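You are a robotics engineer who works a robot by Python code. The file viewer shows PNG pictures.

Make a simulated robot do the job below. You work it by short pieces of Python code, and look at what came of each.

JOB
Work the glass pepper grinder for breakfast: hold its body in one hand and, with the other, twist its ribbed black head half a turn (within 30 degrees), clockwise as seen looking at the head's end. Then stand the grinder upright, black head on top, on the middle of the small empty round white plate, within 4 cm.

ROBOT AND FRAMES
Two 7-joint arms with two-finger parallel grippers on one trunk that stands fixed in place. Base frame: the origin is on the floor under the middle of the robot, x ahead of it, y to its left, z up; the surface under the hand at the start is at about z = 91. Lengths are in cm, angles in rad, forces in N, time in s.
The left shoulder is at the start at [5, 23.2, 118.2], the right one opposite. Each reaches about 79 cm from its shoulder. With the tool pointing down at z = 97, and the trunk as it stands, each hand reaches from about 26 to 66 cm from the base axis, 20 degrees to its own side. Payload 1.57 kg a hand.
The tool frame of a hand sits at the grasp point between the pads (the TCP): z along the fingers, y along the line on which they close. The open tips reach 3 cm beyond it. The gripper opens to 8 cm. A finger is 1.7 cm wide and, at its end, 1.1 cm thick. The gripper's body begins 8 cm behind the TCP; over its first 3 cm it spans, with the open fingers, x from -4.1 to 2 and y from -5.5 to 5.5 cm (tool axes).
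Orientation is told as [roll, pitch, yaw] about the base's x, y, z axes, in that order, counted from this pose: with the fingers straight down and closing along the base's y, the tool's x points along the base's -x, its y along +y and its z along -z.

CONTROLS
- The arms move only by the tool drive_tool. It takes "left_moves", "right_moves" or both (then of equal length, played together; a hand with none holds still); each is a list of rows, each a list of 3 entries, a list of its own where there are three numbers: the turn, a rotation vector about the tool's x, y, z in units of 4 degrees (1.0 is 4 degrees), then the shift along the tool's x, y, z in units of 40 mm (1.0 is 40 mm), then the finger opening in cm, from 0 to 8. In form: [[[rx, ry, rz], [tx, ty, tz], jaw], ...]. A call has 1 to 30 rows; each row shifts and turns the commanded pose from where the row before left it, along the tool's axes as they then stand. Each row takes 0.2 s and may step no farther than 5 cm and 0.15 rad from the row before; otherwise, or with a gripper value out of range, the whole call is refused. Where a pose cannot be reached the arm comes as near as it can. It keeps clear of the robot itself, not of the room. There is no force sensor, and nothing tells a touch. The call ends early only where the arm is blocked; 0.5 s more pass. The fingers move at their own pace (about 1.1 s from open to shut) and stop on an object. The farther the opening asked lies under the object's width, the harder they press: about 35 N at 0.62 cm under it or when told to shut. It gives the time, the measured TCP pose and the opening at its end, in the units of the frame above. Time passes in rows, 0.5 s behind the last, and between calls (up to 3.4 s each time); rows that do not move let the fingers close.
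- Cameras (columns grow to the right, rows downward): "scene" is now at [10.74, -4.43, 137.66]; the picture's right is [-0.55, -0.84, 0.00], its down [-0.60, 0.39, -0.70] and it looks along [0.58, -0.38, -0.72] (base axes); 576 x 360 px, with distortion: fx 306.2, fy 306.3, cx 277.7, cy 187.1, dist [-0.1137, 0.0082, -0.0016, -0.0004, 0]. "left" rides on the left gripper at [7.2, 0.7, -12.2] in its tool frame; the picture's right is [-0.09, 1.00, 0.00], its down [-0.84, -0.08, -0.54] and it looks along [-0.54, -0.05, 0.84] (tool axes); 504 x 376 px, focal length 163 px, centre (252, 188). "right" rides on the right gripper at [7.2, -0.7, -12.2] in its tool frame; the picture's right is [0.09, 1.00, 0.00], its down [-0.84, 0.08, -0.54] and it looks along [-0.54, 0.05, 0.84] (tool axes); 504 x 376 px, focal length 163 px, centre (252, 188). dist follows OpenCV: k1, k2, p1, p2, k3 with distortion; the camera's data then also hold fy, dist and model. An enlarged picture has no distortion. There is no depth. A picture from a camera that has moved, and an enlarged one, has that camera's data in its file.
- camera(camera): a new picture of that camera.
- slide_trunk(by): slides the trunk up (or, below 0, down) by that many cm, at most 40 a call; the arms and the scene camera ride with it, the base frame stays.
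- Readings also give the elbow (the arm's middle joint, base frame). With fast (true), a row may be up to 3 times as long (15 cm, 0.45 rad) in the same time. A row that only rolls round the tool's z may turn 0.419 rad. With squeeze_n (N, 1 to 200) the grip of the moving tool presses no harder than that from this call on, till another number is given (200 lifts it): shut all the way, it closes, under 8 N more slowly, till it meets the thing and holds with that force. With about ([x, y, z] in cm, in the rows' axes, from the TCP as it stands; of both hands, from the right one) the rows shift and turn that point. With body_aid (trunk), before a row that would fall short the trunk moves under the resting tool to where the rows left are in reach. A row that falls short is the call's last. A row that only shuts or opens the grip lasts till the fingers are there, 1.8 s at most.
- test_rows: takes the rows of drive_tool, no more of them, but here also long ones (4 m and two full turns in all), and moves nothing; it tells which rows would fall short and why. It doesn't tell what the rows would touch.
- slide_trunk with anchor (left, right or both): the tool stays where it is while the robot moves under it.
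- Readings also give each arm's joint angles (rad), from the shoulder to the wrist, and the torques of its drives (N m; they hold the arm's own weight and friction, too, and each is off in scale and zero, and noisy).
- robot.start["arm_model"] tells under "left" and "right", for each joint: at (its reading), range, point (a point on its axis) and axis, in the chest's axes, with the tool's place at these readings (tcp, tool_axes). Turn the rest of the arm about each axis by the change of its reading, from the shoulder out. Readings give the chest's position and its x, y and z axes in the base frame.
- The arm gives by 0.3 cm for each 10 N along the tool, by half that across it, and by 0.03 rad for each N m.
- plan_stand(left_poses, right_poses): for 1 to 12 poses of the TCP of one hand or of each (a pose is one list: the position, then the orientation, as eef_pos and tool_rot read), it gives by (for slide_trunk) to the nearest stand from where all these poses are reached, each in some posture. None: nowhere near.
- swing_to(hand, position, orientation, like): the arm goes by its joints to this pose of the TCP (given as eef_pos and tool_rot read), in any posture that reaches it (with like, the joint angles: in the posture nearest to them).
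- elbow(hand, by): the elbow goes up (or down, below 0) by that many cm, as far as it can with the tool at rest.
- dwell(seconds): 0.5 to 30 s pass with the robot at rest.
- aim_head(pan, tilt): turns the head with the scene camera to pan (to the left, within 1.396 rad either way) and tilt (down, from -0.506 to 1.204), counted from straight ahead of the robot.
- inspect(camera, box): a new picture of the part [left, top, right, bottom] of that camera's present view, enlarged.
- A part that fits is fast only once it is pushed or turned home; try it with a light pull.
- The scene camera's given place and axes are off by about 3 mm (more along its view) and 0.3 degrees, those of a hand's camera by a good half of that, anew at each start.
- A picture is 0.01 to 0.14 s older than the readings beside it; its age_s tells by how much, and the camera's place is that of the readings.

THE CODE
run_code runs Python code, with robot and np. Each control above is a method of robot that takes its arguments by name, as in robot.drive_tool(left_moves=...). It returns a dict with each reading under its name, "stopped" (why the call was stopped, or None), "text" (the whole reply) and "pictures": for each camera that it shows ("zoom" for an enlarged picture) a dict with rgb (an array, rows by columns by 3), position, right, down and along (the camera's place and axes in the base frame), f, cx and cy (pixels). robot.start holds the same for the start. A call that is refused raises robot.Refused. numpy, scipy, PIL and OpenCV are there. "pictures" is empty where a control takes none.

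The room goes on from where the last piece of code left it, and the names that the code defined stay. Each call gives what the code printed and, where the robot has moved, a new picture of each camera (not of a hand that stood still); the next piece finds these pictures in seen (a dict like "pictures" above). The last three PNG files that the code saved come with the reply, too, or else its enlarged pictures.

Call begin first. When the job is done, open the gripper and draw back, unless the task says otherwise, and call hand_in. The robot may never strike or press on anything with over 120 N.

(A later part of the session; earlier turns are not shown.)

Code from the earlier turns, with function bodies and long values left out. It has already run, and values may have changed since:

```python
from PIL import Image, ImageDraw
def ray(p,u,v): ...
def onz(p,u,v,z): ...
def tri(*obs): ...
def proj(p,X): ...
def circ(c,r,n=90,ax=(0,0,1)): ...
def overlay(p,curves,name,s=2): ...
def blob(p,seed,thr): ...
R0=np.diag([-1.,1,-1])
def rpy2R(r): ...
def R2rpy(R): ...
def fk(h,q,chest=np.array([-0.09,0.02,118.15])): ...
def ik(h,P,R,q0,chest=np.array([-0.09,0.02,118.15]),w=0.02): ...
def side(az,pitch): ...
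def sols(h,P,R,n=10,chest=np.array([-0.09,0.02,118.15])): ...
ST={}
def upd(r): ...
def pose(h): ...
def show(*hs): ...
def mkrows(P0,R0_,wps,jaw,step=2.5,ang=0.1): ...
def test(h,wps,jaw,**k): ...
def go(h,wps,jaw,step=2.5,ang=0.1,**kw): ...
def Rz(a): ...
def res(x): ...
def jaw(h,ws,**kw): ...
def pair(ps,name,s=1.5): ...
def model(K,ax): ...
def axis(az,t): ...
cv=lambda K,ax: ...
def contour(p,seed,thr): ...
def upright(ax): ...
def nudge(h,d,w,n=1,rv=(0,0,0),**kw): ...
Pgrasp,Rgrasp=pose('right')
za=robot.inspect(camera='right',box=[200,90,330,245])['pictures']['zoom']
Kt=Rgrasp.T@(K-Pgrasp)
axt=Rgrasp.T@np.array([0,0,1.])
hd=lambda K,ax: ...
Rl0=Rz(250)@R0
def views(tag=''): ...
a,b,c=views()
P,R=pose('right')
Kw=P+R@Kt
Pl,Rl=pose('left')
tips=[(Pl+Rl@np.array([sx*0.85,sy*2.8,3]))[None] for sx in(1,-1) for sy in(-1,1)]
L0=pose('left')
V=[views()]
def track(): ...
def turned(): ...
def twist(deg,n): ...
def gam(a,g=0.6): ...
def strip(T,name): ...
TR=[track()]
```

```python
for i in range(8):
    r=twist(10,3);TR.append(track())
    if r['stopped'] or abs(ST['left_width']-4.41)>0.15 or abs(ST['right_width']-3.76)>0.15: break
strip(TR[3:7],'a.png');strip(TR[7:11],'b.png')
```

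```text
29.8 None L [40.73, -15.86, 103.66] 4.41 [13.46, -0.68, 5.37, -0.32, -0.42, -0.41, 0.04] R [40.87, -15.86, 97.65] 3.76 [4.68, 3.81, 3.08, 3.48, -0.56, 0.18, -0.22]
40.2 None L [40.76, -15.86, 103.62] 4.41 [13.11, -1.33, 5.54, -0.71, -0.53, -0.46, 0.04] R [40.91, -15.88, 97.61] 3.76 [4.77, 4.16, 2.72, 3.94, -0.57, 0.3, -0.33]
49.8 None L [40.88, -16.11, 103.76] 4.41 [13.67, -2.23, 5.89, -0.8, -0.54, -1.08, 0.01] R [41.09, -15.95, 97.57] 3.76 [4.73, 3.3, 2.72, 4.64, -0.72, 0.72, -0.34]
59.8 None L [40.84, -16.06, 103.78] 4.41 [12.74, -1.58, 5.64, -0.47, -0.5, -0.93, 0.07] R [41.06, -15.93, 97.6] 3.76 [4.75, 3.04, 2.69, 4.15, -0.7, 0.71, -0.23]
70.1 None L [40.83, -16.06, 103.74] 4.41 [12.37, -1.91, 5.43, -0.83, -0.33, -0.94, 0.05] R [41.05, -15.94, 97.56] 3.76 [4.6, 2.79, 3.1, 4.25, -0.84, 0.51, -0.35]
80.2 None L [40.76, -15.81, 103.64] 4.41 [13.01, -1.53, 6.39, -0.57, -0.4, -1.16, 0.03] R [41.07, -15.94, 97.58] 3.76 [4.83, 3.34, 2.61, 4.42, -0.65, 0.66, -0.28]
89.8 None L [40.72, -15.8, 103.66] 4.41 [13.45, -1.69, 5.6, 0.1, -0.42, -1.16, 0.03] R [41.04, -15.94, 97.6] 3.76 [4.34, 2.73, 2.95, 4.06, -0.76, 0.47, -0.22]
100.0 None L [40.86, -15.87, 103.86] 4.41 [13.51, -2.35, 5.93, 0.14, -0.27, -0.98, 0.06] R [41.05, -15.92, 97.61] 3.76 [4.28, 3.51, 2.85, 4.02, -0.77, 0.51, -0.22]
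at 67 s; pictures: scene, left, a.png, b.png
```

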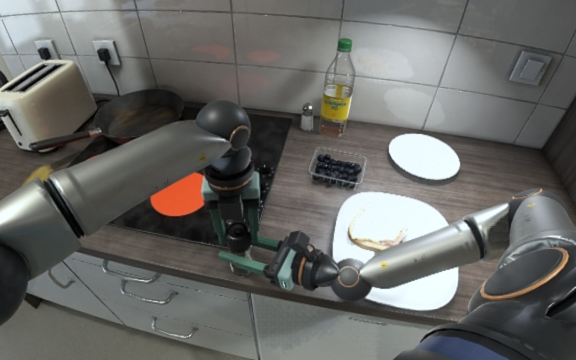

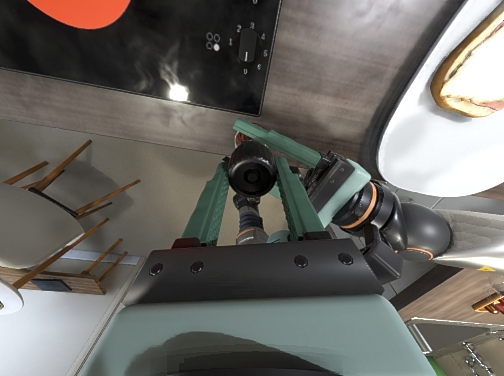

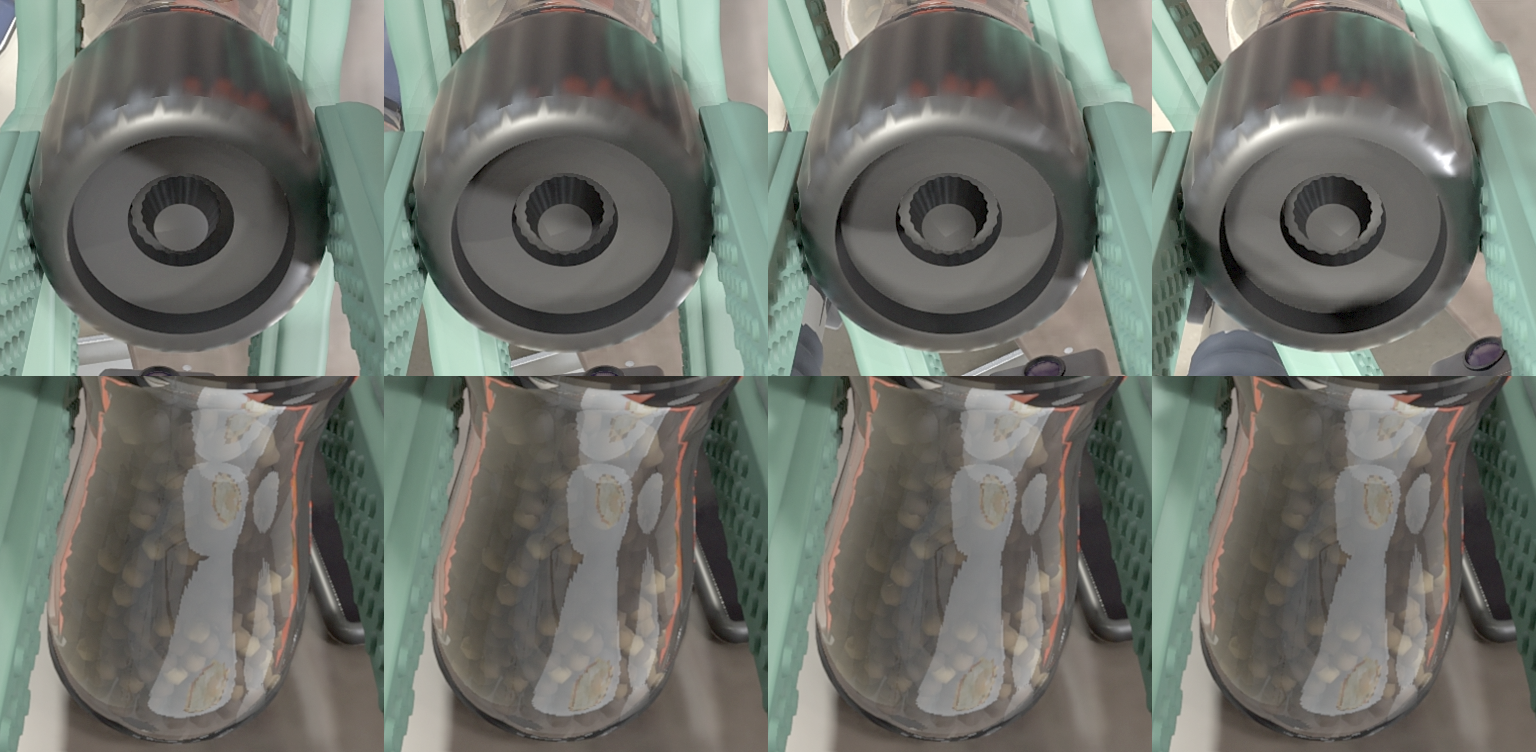

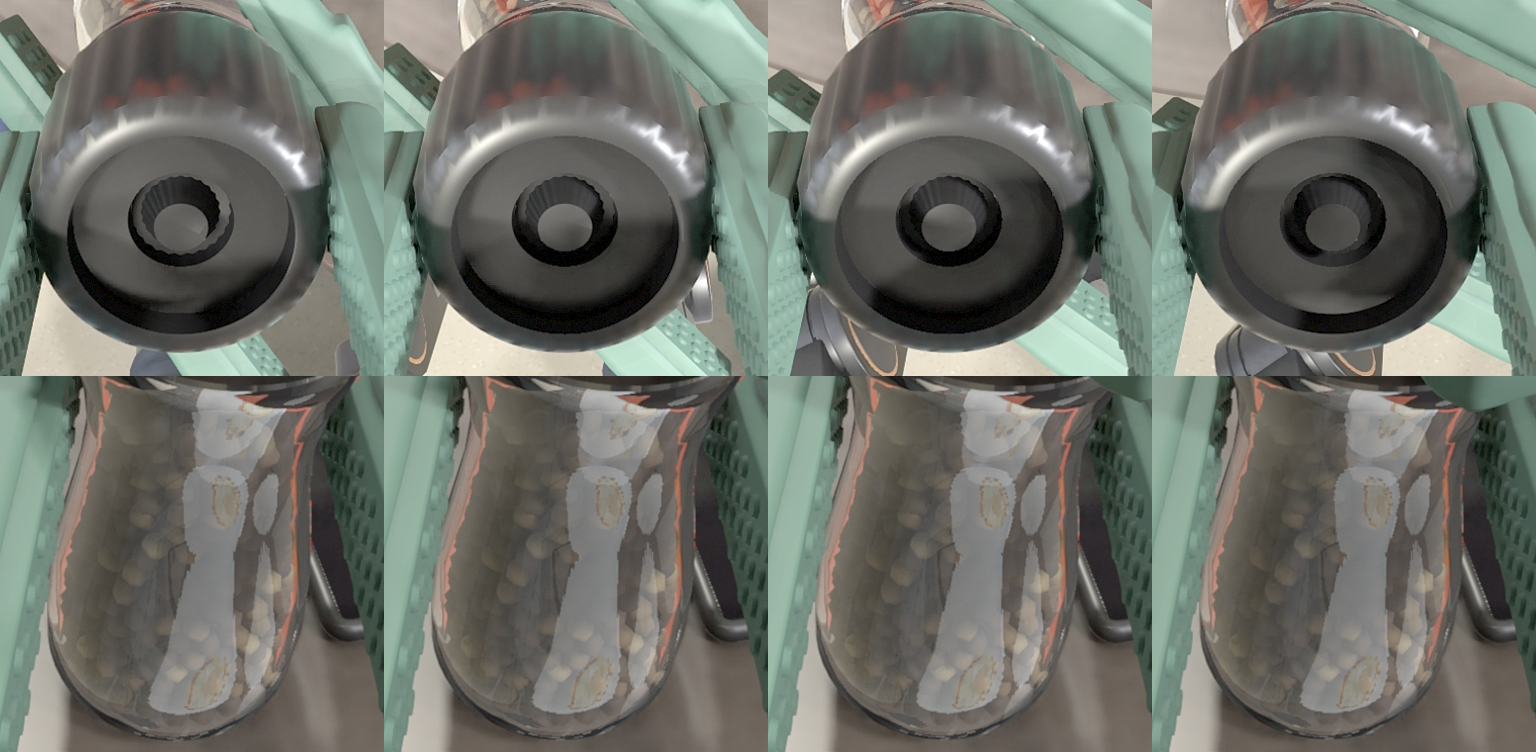

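```python
for i in range(8):
    r=twist(10,3);TR.append(track())
    if r['stopped'] or abs(ST['left_width']-4.41)>0.15 or abs(ST['right_width']-3.76)>0.15: break
strip(TR[11:15],'a.png');strip(TR[15:19],'b.png');strip([TR[0],TR[-1]],'c.png');show()
```

```text
110.0 None L [40.71, -15.88, 103.67] 4.41 [13.22, -1.43, 5.83, 0.08, -0.29, -1.06, 0.16] R [41.07, -15.93, 97.53] 3.74 [4.62, 3.34, 3.05, 4.58, -0.82, 0.34, -0.09]
120.1 None L [40.78, -15.86, 103.65] 4.41 [13.01, -1.13, 6.04, 0.02, -0.32, -1.11, 0.04] R [40.9, -15.98, 97.5] 3.74 [5.02, 2.62, 2.85, 4.09, -0.56, 0.39, -0.23]
129.7 None L [40.83, -15.83, 103.65] 4.41 [12.94, -2.17, 6.26, -0.39, -0.04, -1.23, 0.02] R [40.92, -15.98, 97.5] 3.74 [4.99, 3.2, 2.82, 4.32, -0.61, 0.62, -0.18]
140.0 None L [40.83, -15.72, 103.69] 4.41 [13.7, -2.41, 5.87, -0.25, 0.03, -0.86, 0.06] R [40.94, -15.86, 97.63] 3.74 [5.0, 3.38, 3.07, 3.69, -0.61, 0.36, -0.12]
150.0 None L [40.83, -15.73, 103.68] 4.41 [12.88, -1.68, 6.05, 0.1, 0.09, -1.03, 0.16] R [40.93, -15.9, 97.62] 3.74 [4.68, 2.86, 3.18, 3.88, -0.59, 0.04, -0.05]
159.8 None L [40.81, -15.82, 103.68] 4.41 [13.06, -1.74, 6.24, 0.18, 0.0, -1.22, 0.08] R [40.97, -15.99, 97.57] 3.74 [4.76, 2.71, 3.2, 4.23, -0.64, 0.39, -0.01]
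169.9 None L [40.85, -15.82, 103.77] 4.41 [12.27, -2.01, 6.47, -0.43, 0.25, -0.82, -0.01] R [40.87, -15.94, 97.52] 3.74 [5.08, 3.07, 3.28, 3.78, -0.43, 0.11, 0.0]
179.6 None L [40.8, -15.73, 103.75] 4.41 [12.15, -1.61, 5.94, 0.43, 0.18, -0.99, 0.02] R [40.88, -15.94, 97.54] 3.74 [4.62, 3.38, 3.33, 3.75, -0.64, 0.18, 0.02]
t 74.6 stopped None chest [0.07, 0.0, 127.05]
left [ 40.8  -15.73 103.75] z [ 0.002  0.007 -1.   ] x [-0.334 -0.942 -0.007] w 4.41 
   q [1.55, -0.353, -1.639, 0.97, -1.557, 1.515, -0.586] tau [12.15, -1.61, 5.94, 0.43, 0.18, -0.99, 0.02] elb [31.86, 11.48, 126.4]
right [ 40.88 -15.94  97.54] z [ 0.829  0.517 -0.213] x [0.181 0.112 0.977] w 3.74 
   q [0.415, 1.147, -1.316, 2.142, -1.101, -0.562, -1.155] tau [4.62, 3.38, 3.33, 3.75, -0.64, 0.18, 0.02] elb [11.14, -49.35, 114.57]
at 75 s; pictures: scene, left, a.png, b.png, c.png
```

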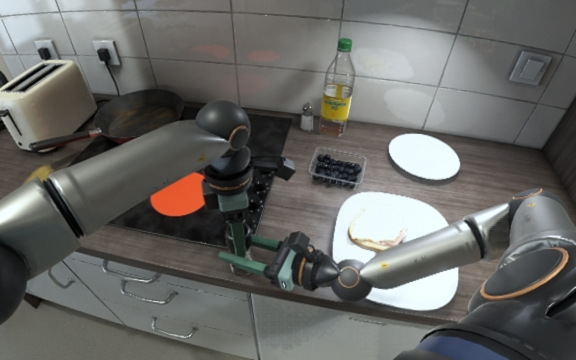

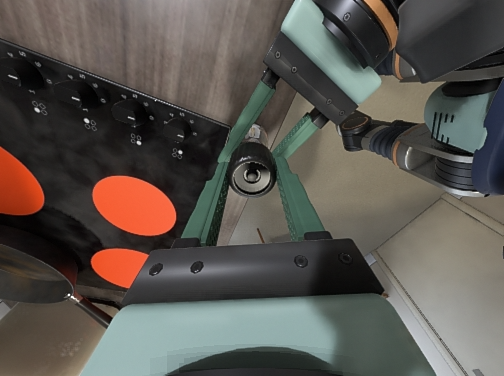

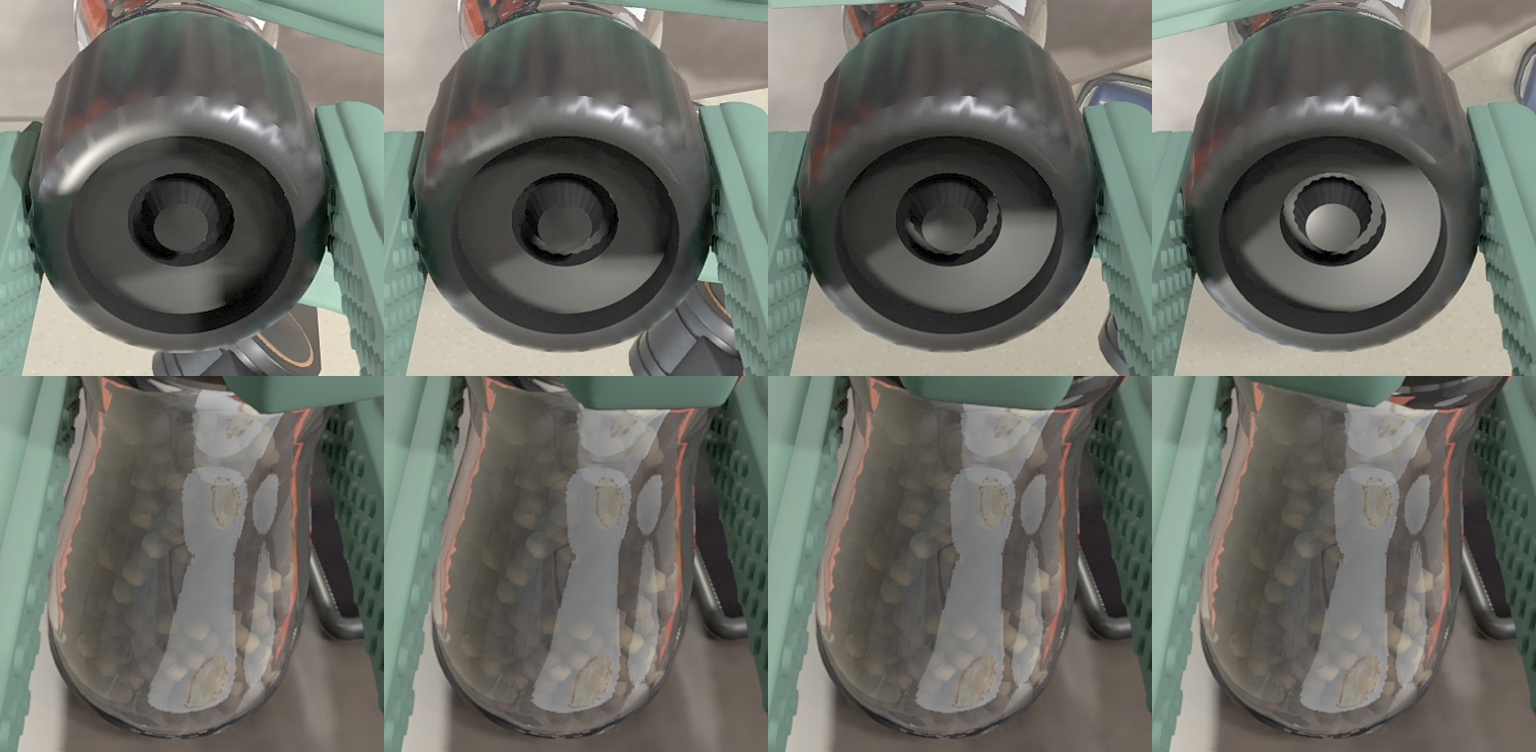

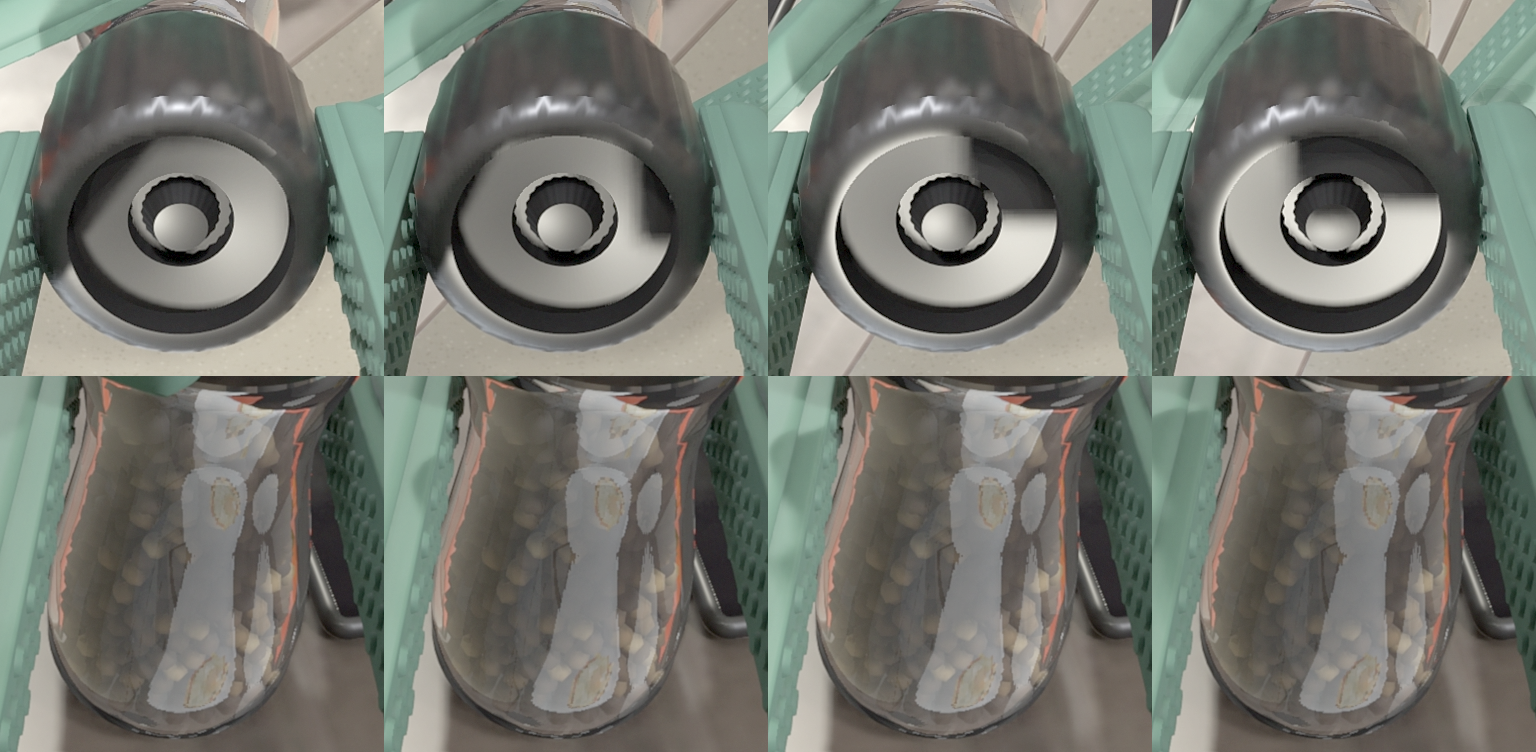

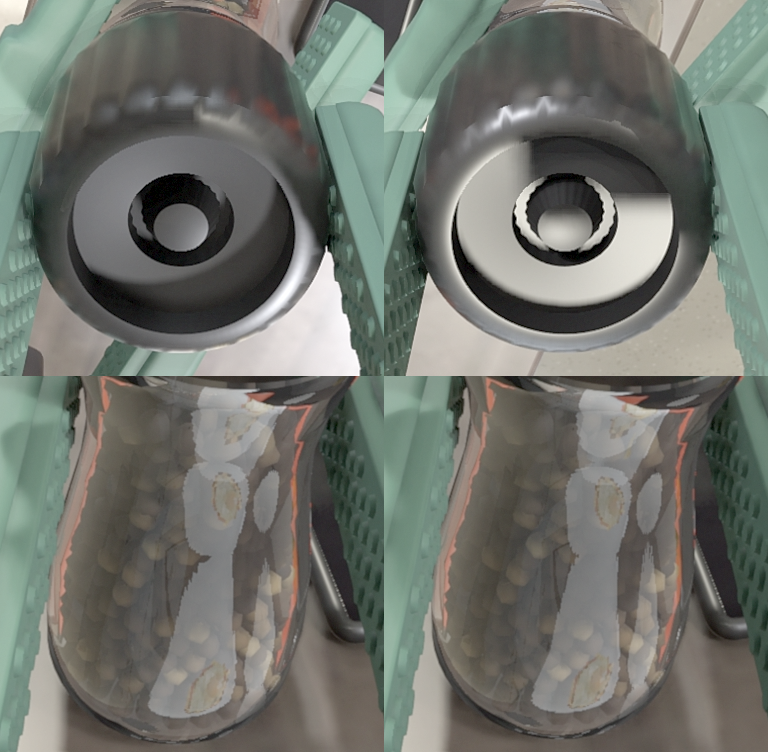

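```python
jaw('left',[4.8,5.4,6.5]);TR.append(track());strip(TR[-2:],'a.png')
Pl,Rl=pose('left')
go('left',[(Pl+[0,0,8],Rl)],6.5,step=1.0)
go('left',[([38,-6,120],Rl),([36,6,124],Rl)],8,step=2.0);show()
z=robot.inspect(camera='right',box=[200,90,330,245])['pictures']['zoom'];pair([za,z],'c.png')
```

```text
left width 6.52 None
left err [-0.04 -0.1   0.14] [0. 0. 0.]
left err [ 0.24  0.16 -0.23] [-0.259 -0.211 -0.172]
t 81.0 stopped None chest [-0.05, -0.06, 127.18]
left [ 36.24   6.16 123.77] z [ 0.007 -0.002 -1.   ] x [-0.343 -0.939 -0.   ] w 7.97 
   q [1.983, 0.422, -1.445, 1.785, -1.14, 1.761, -0.49] tau [11.21, -0.92, 5.5, -2.18, 0.01, 0.07, 0.14] elb [30.44, 33.75, 138.43]
right [ 40.99 -15.79  97.6 ] z [ 0.827  0.52  -0.213] x [0.181 0.112 0.977] w 3.74 
   q [0.414, 1.141, -1.316, 2.136, -1.107, -0.56, -1.152] tau [4.79, 4.19, 3.47, 2.88, -0.35, -0.59, -0.07] elb [11.17, -49.16, 114.72]
at 81 s; pictures: scene, left, a.png, c.png
```

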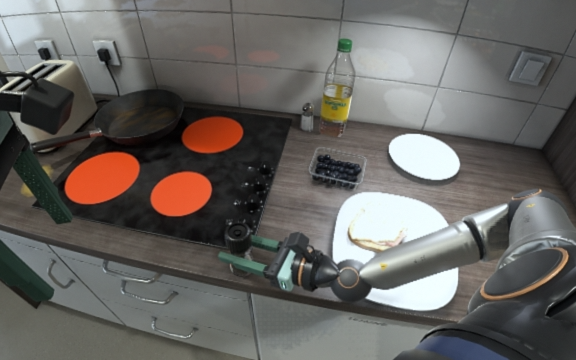

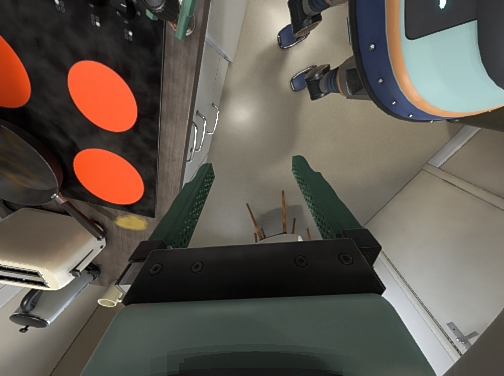

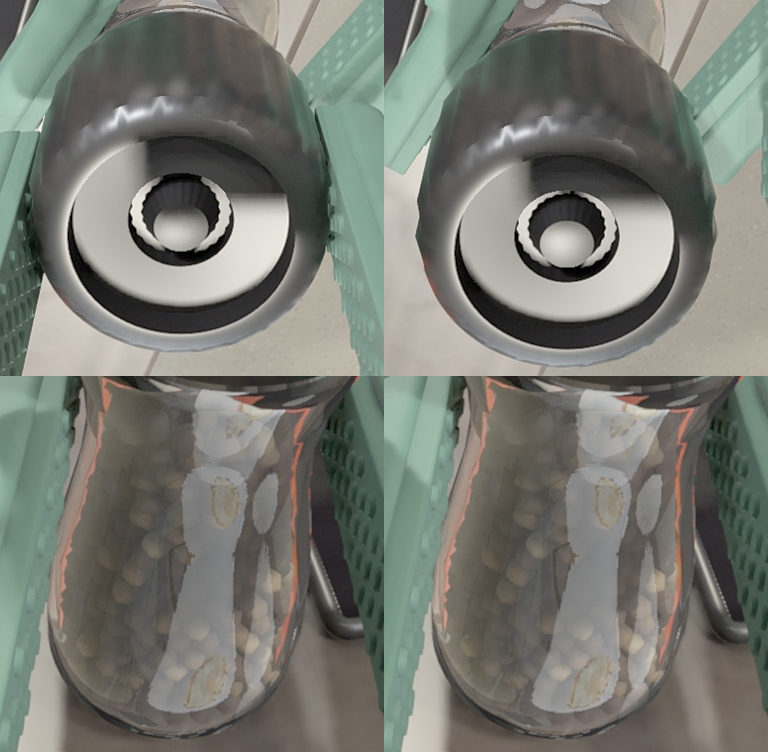

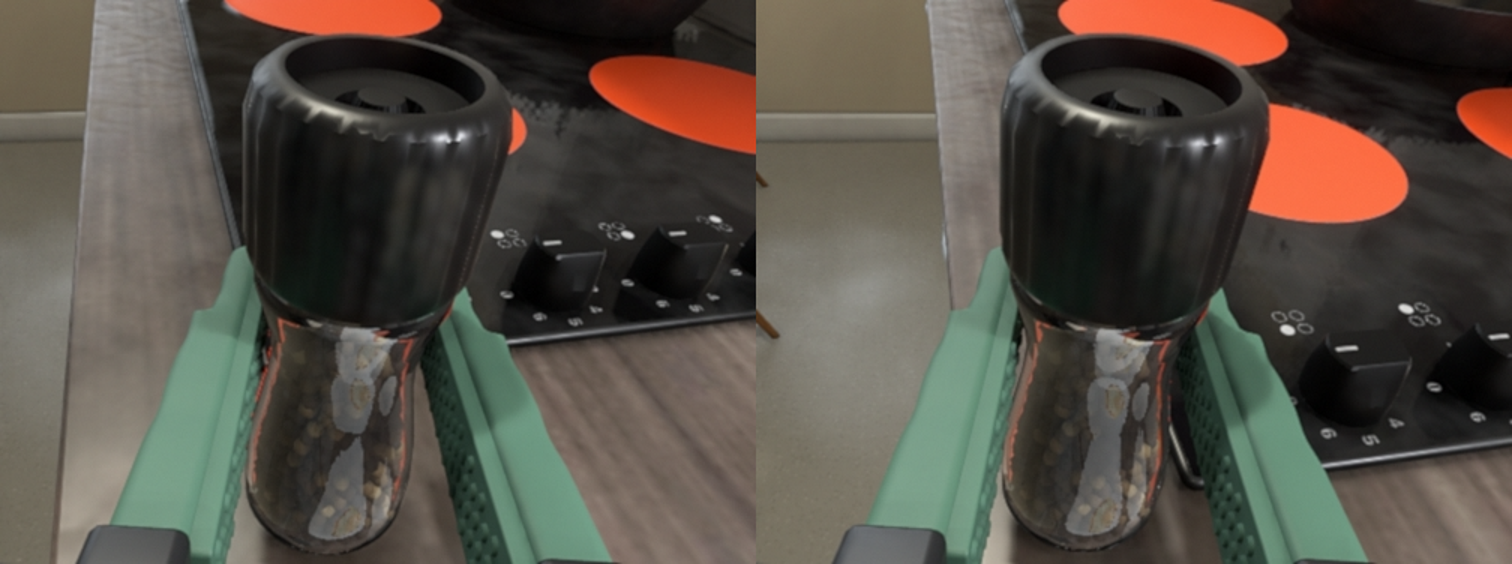

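```python
RR=lambda az:Rz(az-30)@Rgrasp
w1=[([40.6,-16,98.9],RR(32)),([39.6,-19,99.3],RR(31)),([41,-26,100],RR(28)),([42,-29,105],RR(25))]
w2=[([44,-40,105],RR(10)),([44,-55,105],RR(-12)),([43.5,-68,104],RR(-30)),([43.1,-75.4,102],RR(-38))]
r=test('right',w1+w2+[([43.1,-75.4,97.5],RR(-38))],0,step=6,ang=0.3)
if 'short' not in r['text']:
    go('right',w1,0,step=0.8,ang=0.03);show('right')
    z=robot.inspect(camera='right',box=[200,90,330,245])['pictures']['zoom'];pair([za,z],'c.png')
```

```text
16 every row is in reach
right err [-0.39  0.04 -0.1 ] [ 0.244 -0.206 -0.114]
t 86.0 stopped None chest [-0.07, -0.06, 127.18]
right [ 41.61 -28.96 104.9 ] z [ 0.888  0.412 -0.202] x [0.186 0.08  0.979] w 3.74 
   q [0.391, 1.602, -1.182, 2.222, -1.342, -0.529, -0.599] tau [4.06, 6.61, 3.83, 1.45, -0.28, -1.23, -0.04] elb [6.03, -52.68, 126.69]
at 86 s; pictures: scene, right, c.png
```

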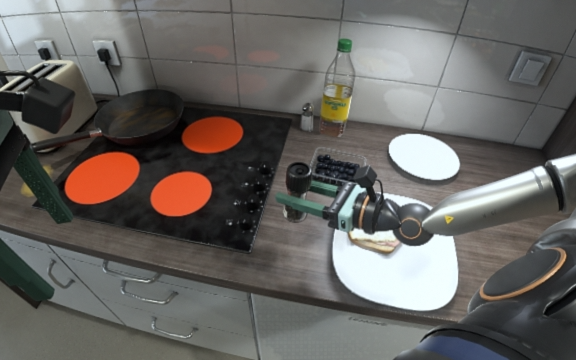

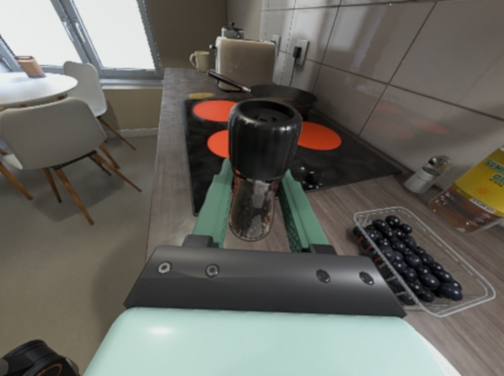

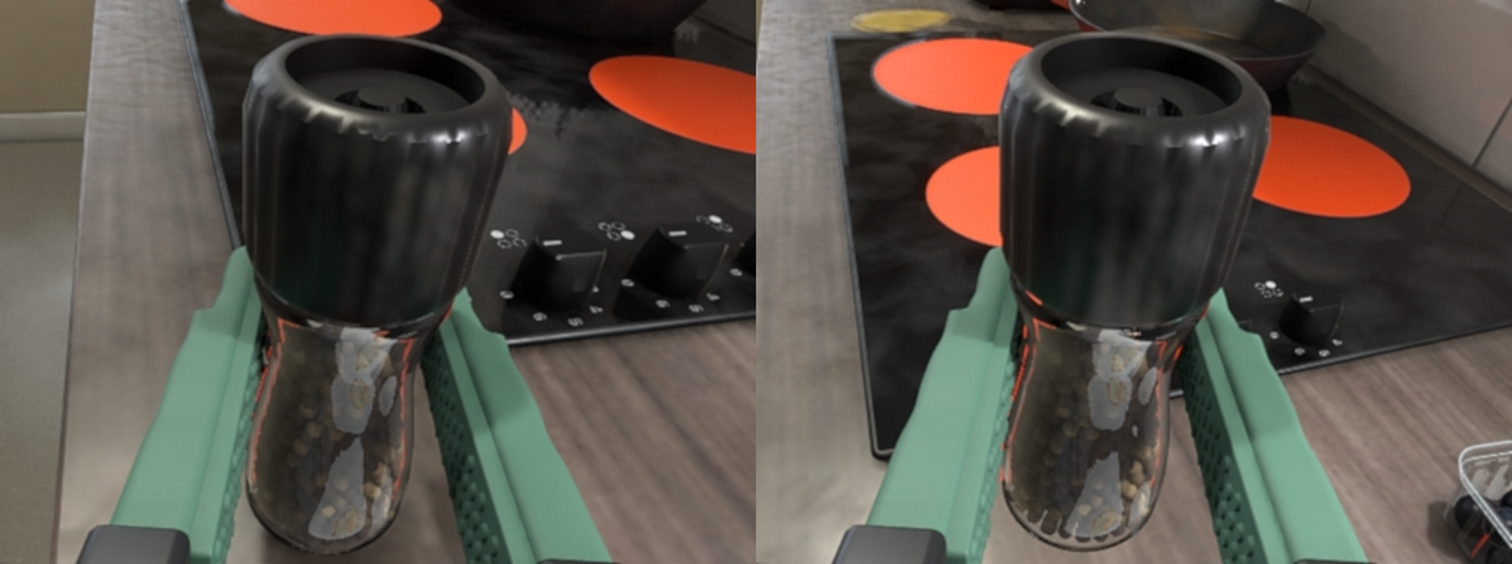

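```python
w2=[([43,-33,107],RR(20)),([44,-42,107],RR(8)),([44,-55,106.5],RR(-12)),([43.5,-68,105],RR(-30)),([43.1,-75.4,102],RR(-38))]
go('right',w2,0,step=1.6,ang=0.05);show('right')
z=robot.inspect(camera='right',box=[200,90,330,245])['pictures']['zoom'];pair([za,z],'c.png')
zs10=robot.inspect(camera='scene',box=[375,95,495,195])['pictures']['zoom']
P,R=pose('right');print(P+R@Kt,R@axt)
PC=np.array([43.12,-75.46,92.35])
overlay(zs10,[circ(PC,10.08),circ([*PC[:2],91.3],2.2)]+cv(P+R@Kt,R@axt),'a.png',2)
```

```text
right err [ 0.02 -0.08  0.01] [ 0.037 -0.03  -0.083]
t 93.2 stopped None chest [-0.06, -0.09, 127.18]
right [ 43.12 -75.48 102.01] z [ 0.77  -0.604 -0.207] x [ 0.161 -0.131  0.978] w 3.74 
   q [0.4, 1.51, -1.121, 1.215, -0.808, -0.539, -0.407] tau [4.97, 11.91, 4.22, -1.0, -0.1, -1.34, -0.07] elb [7.49, -52.46, 124.35]
[ 43.107 -75.509 107.27 ] [-0.001 -0.001  1.   ]
at 93 s; pictures: scene, right, c.png, a.png
```

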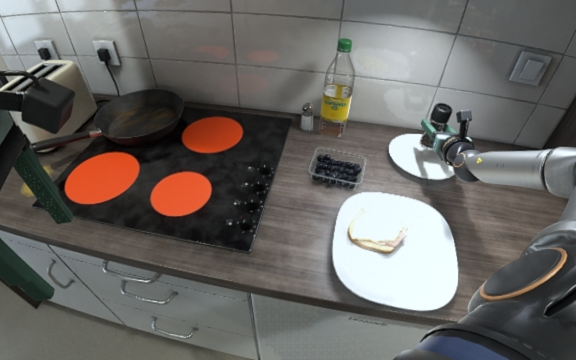

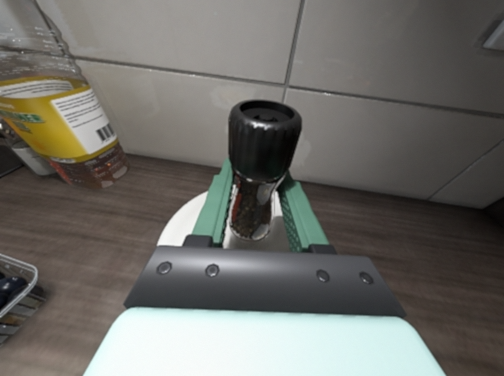

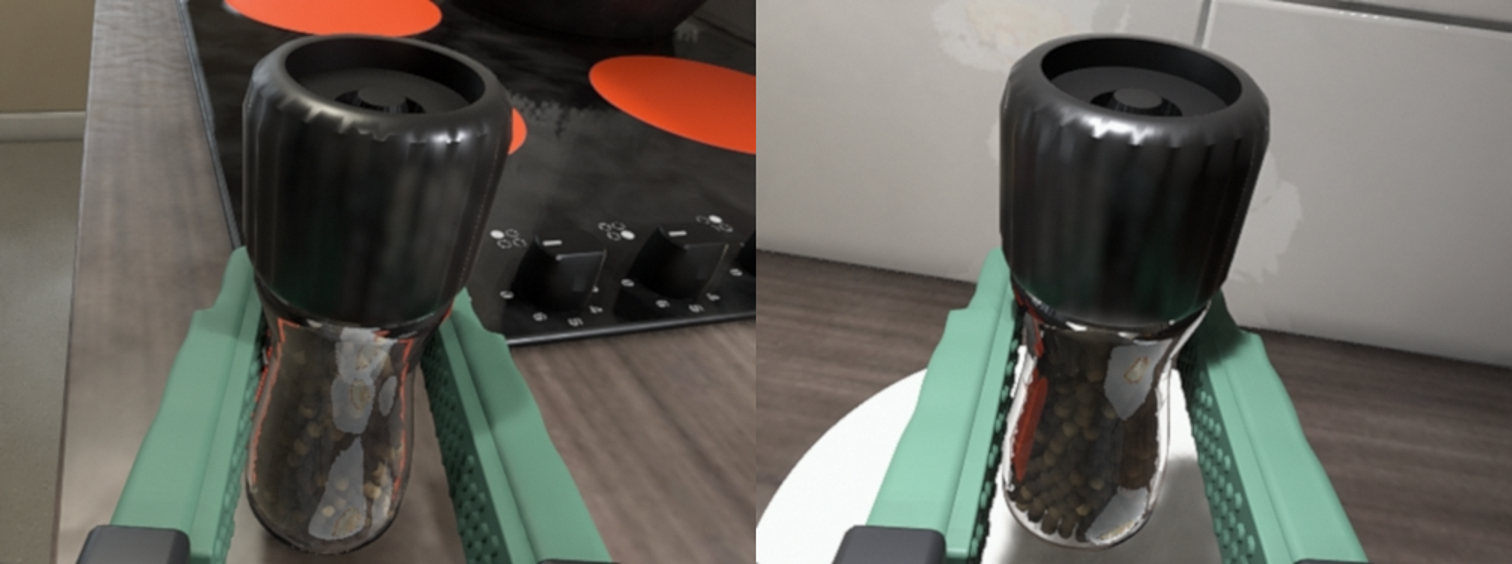

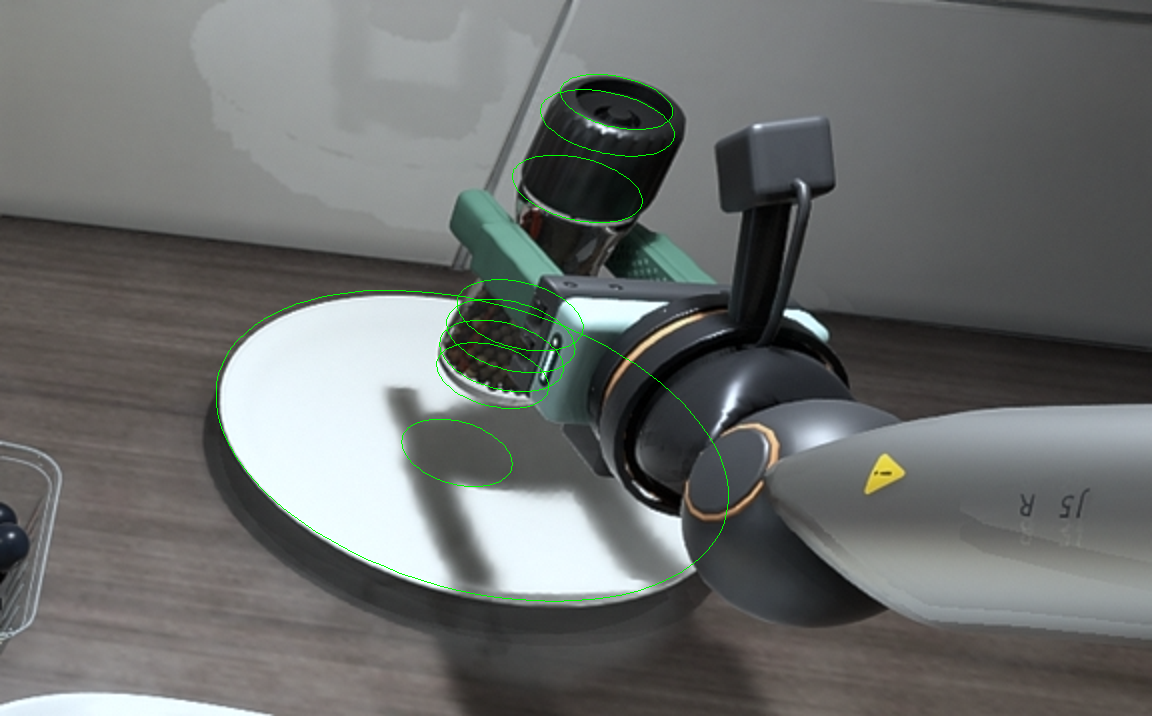

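```python
go('right',[([43.1,-75.45,99.4],RR(-38))],0,step=0.5)
nudge('right',[0,0,-0.15],0)
t0=np.array(ST['right_joint torques']);print(ST['right_eef_pos'],t0)
for i in range(10):
    nudge('right',[0,0,-0.2],0);t=np.array(ST['right_joint torques']);print(ST['right_eef_pos'],ST['right_width'],t-t0)
    if t[1]-t0[1]<-1.3: break
z=robot.inspect(camera='right',box=[200,90,330,245])['pictures']['zoom'];pair([za,z],'c.png')
zs11=robot.inspect(camera='scene',box=[375,95,495,195])['pictures']['zoom'];overlay(zs11,[],'a.png',2)
```

```text
right err [ 0.42  0.04 -0.05] [-0.054 -0.104  0.091]
[43.33, -75.44, 99.19] [ 4.51 11.45  3.91 -1.31 -0.13 -1.37 -0.01]
[43.3, -75.51, 99.02] 3.74 [ 0.04 -0.03 -0.04  0.16 -0.01  0.12 -0.01]
[43.27, -75.37, 98.87] 3.74 [-0.01 -0.12 -0.12 -0.1  -0.04 -0.02  0.02]
[43.37, -75.39, 98.62] 3.74 [ 0.04  0.04 -0.07  0.04  0.05 -0.02 -0.06]
[43.28, -75.47, 98.39] 3.74 [ 0.56 -0.17  0.04 -0.06 -0.05  0.18  0.04]
[43.25, -75.4, 98.26] 3.74 [ 0.01  0.01 -0.05  0.    0.04 -0.03 -0.03]
[43.21, -75.38, 97.87] 3.74 [ 0.64 -0.08 -0.04 -0.03 -0.01  0.12 -0.07]
[43.21, -75.41, 97.85] 3.74 [ 0.09 -0.73 -0.51  0.01  0.01  0.51  0.01]
[43.19, -75.39, 97.86] 3.74 [-1.27 -2.64 -1.69  0.51  0.24  1.27 -0.06]
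at 99 s; pictures: scene, right, c.png, a.png
```

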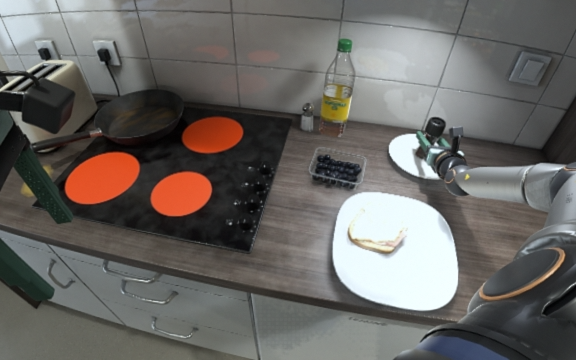

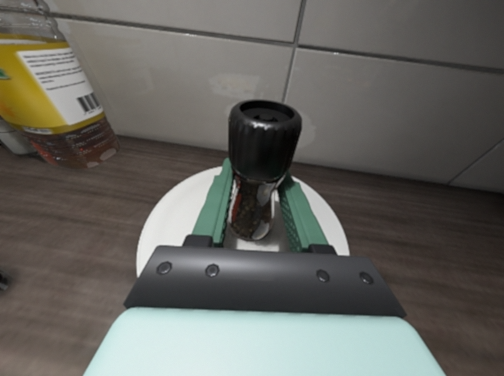

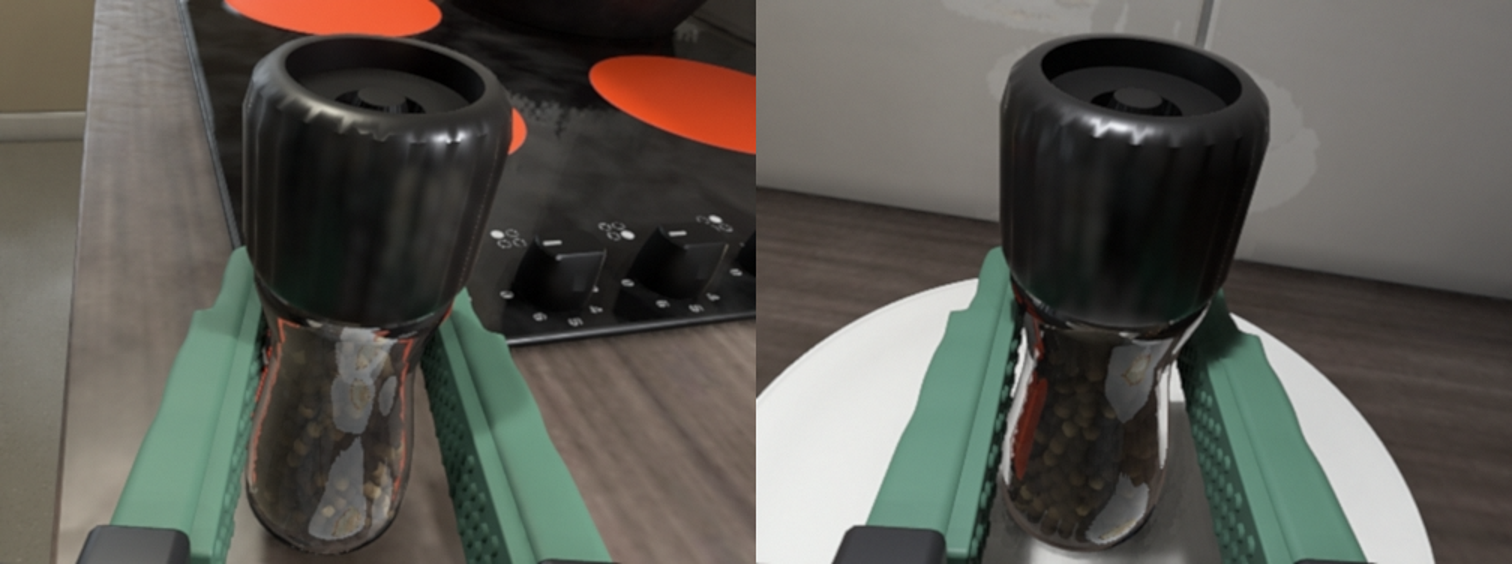

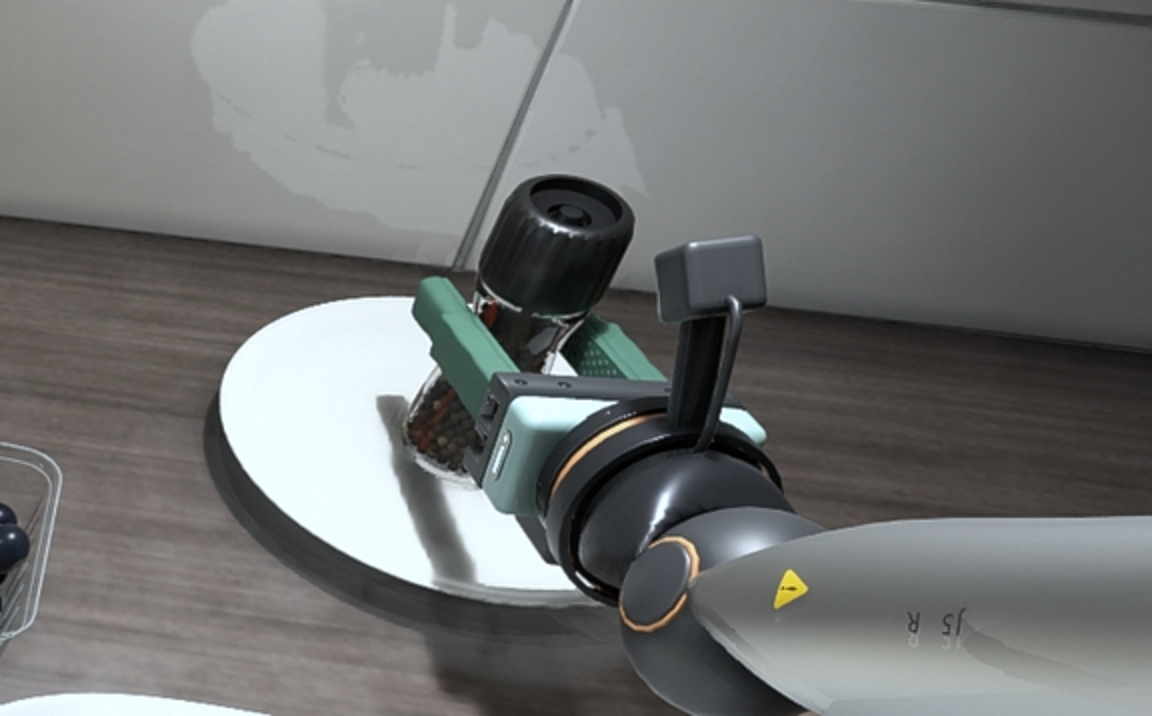

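```python
nudge('right',[0,0,0.2],0)
jaw('right',[4.1,4.5,5.0,6.0,8.0]);show('right')
z=robot.inspect(camera='right',box=[200,90,330,245])['pictures']['zoom'];pair([za,z],'c.png')
```

```text
right width 7.97 None
t 101.6 stopped None chest [-0.07, -0.06, 127.18]
right [ 43.21 -75.34  97.86] z [ 0.771 -0.602 -0.208] x [ 0.163 -0.129  0.978] w 7.97 
   q [0.377, 1.389, -1.124, 1.087, -0.92, -0.559, -0.323] tau [4.35, 10.91, 3.37, -0.98, -0.06, -0.93, -0.03] elb [8.44, -52.01, 120.88]
at 102 s; pictures: scene, right, c.png
```

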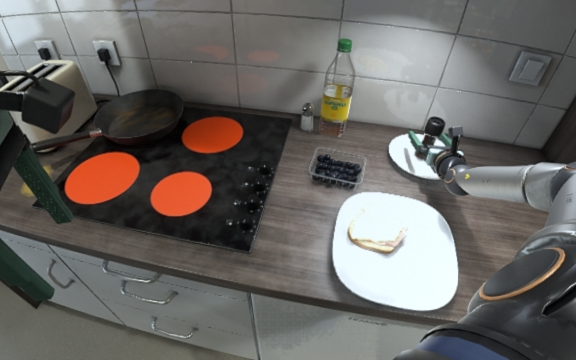

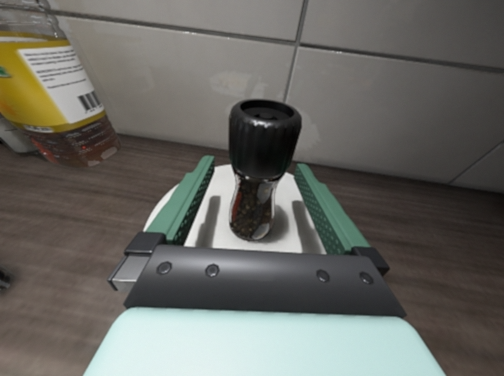

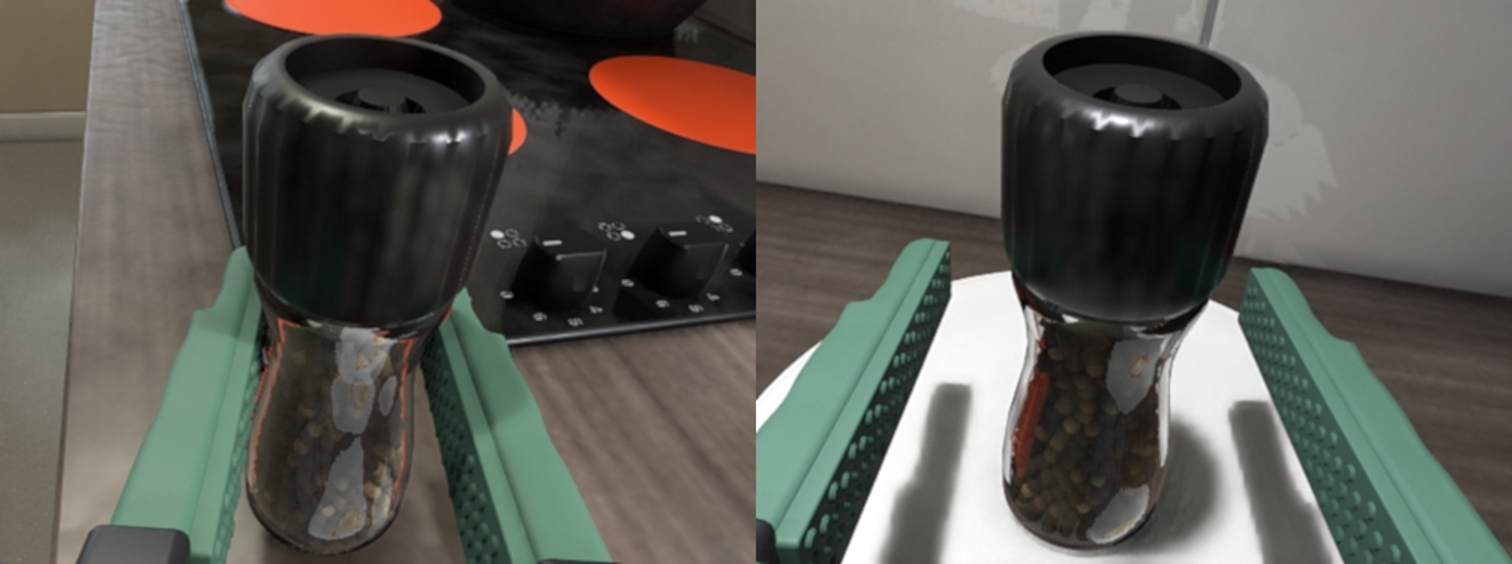

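```python
P,R=pose('right')
wps=[(P-9*R[:,2]+[0,0,1],R),([31,-66,112],R),([27,-66,120],side(-38,40))]
r=test('right',wps,8,step=6,ang=0.3)
if 'short' not in r['text']:
    go('right',wps,8,step=1.2,ang=0.06);show()
    upd(robot.dwell(seconds=2))
    zs12=robot.inspect(camera='scene',box=[375,95,495,195])['pictures']['zoom']
    zr12=robot.inspect(camera='right',box=[170,90,340,250])['pictures']['zoom']
    Kf=np.array([43.2,-75.38,103.1])
    overlay(zs12,[circ(PC,10.08),np.array([[*PC[:2],91.2]])]+cv(Kf,[0,0,1]),'a.png',2)
    overlay(zr12,[circ(PC,10.08),np.array([[*PC[:2],91.2]])]+cv(Kf,[0,0,1]),'b.png',2)
```

```text
7 every row is in reach
right err [0.09 0.   0.04] [-0.195 -0.308 -0.034]
t 110.7 stopped None chest [-0.0, -0.01, 126.95]
left [ 36.2    6.04 123.77] z [ 0.008 -0.001 -1.   ] x [-0.342 -0.94  -0.002] w 7.97 
   q [1.986, 0.417, -1.443, 1.777, -1.136, 1.768, -0.49] tau [11.74, -0.44, 5.69, -2.18, -0.11, 0.01, 0.1] elb [30.18, 33.33, 138.25]
right [ 27.09 -66.   120.04] z [ 0.607 -0.474 -0.638] x [ 0.502 -0.393  0.77 ] w 7.97 
   q [-1.14, 0.923, 1.637, 2.002, 1.157, -1.237, -2.749] tau [-0.69, 4.73, 4.35, 0.25, -0.13, 0.77, -0.03] elb [-9.81, -48.05, 120.37]
at 113 s; pictures: scene, right, a.png, b.png
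```

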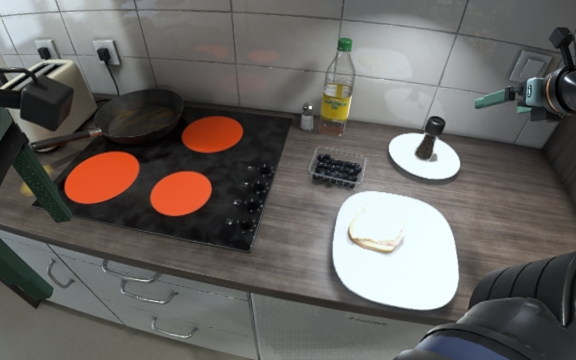

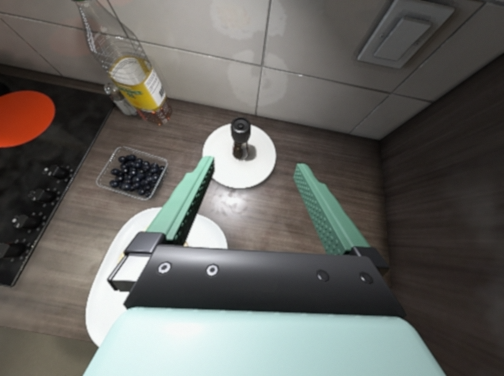

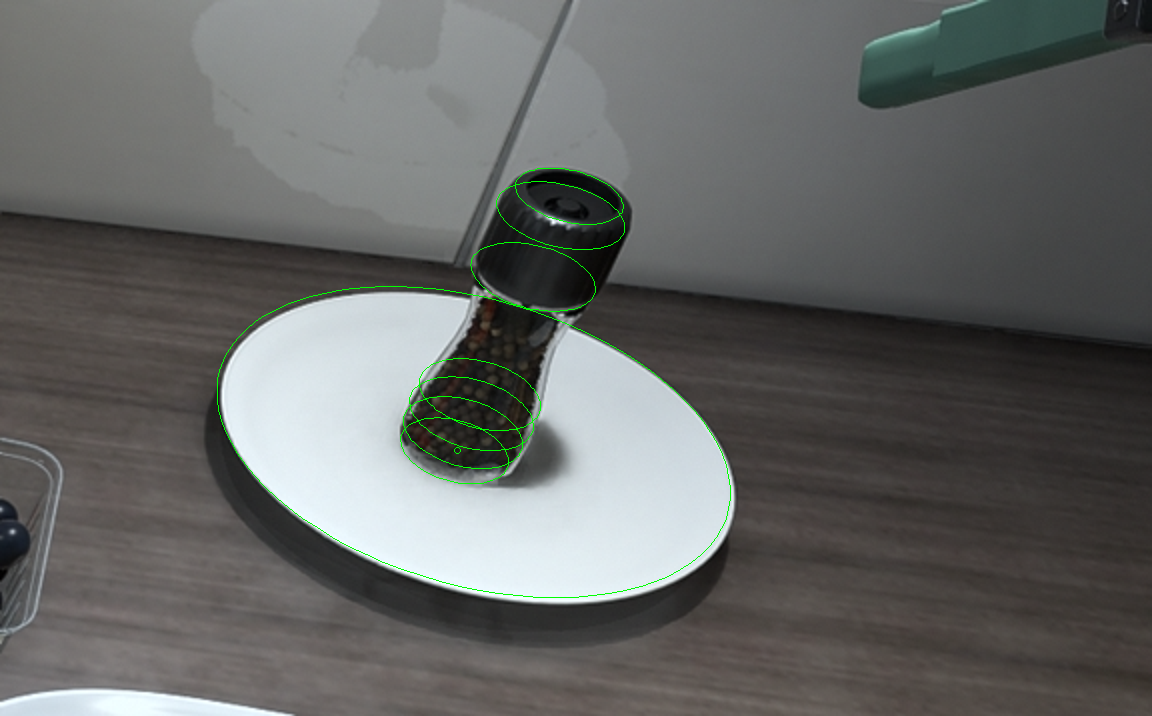

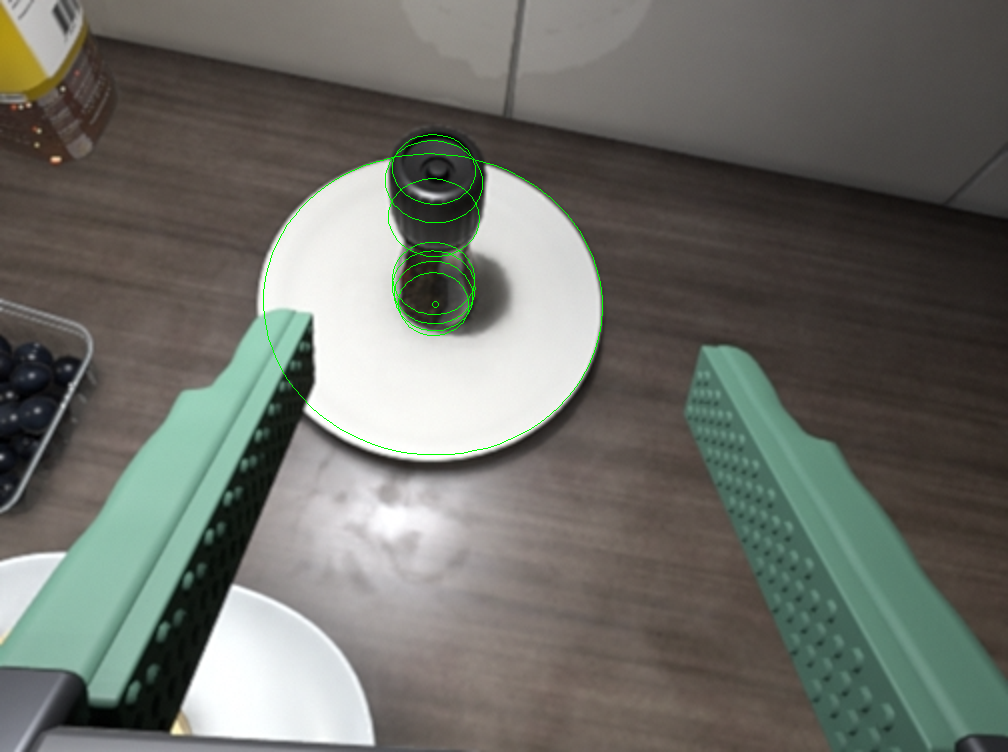

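Request:
hand_in()

```text
Handed in.
```

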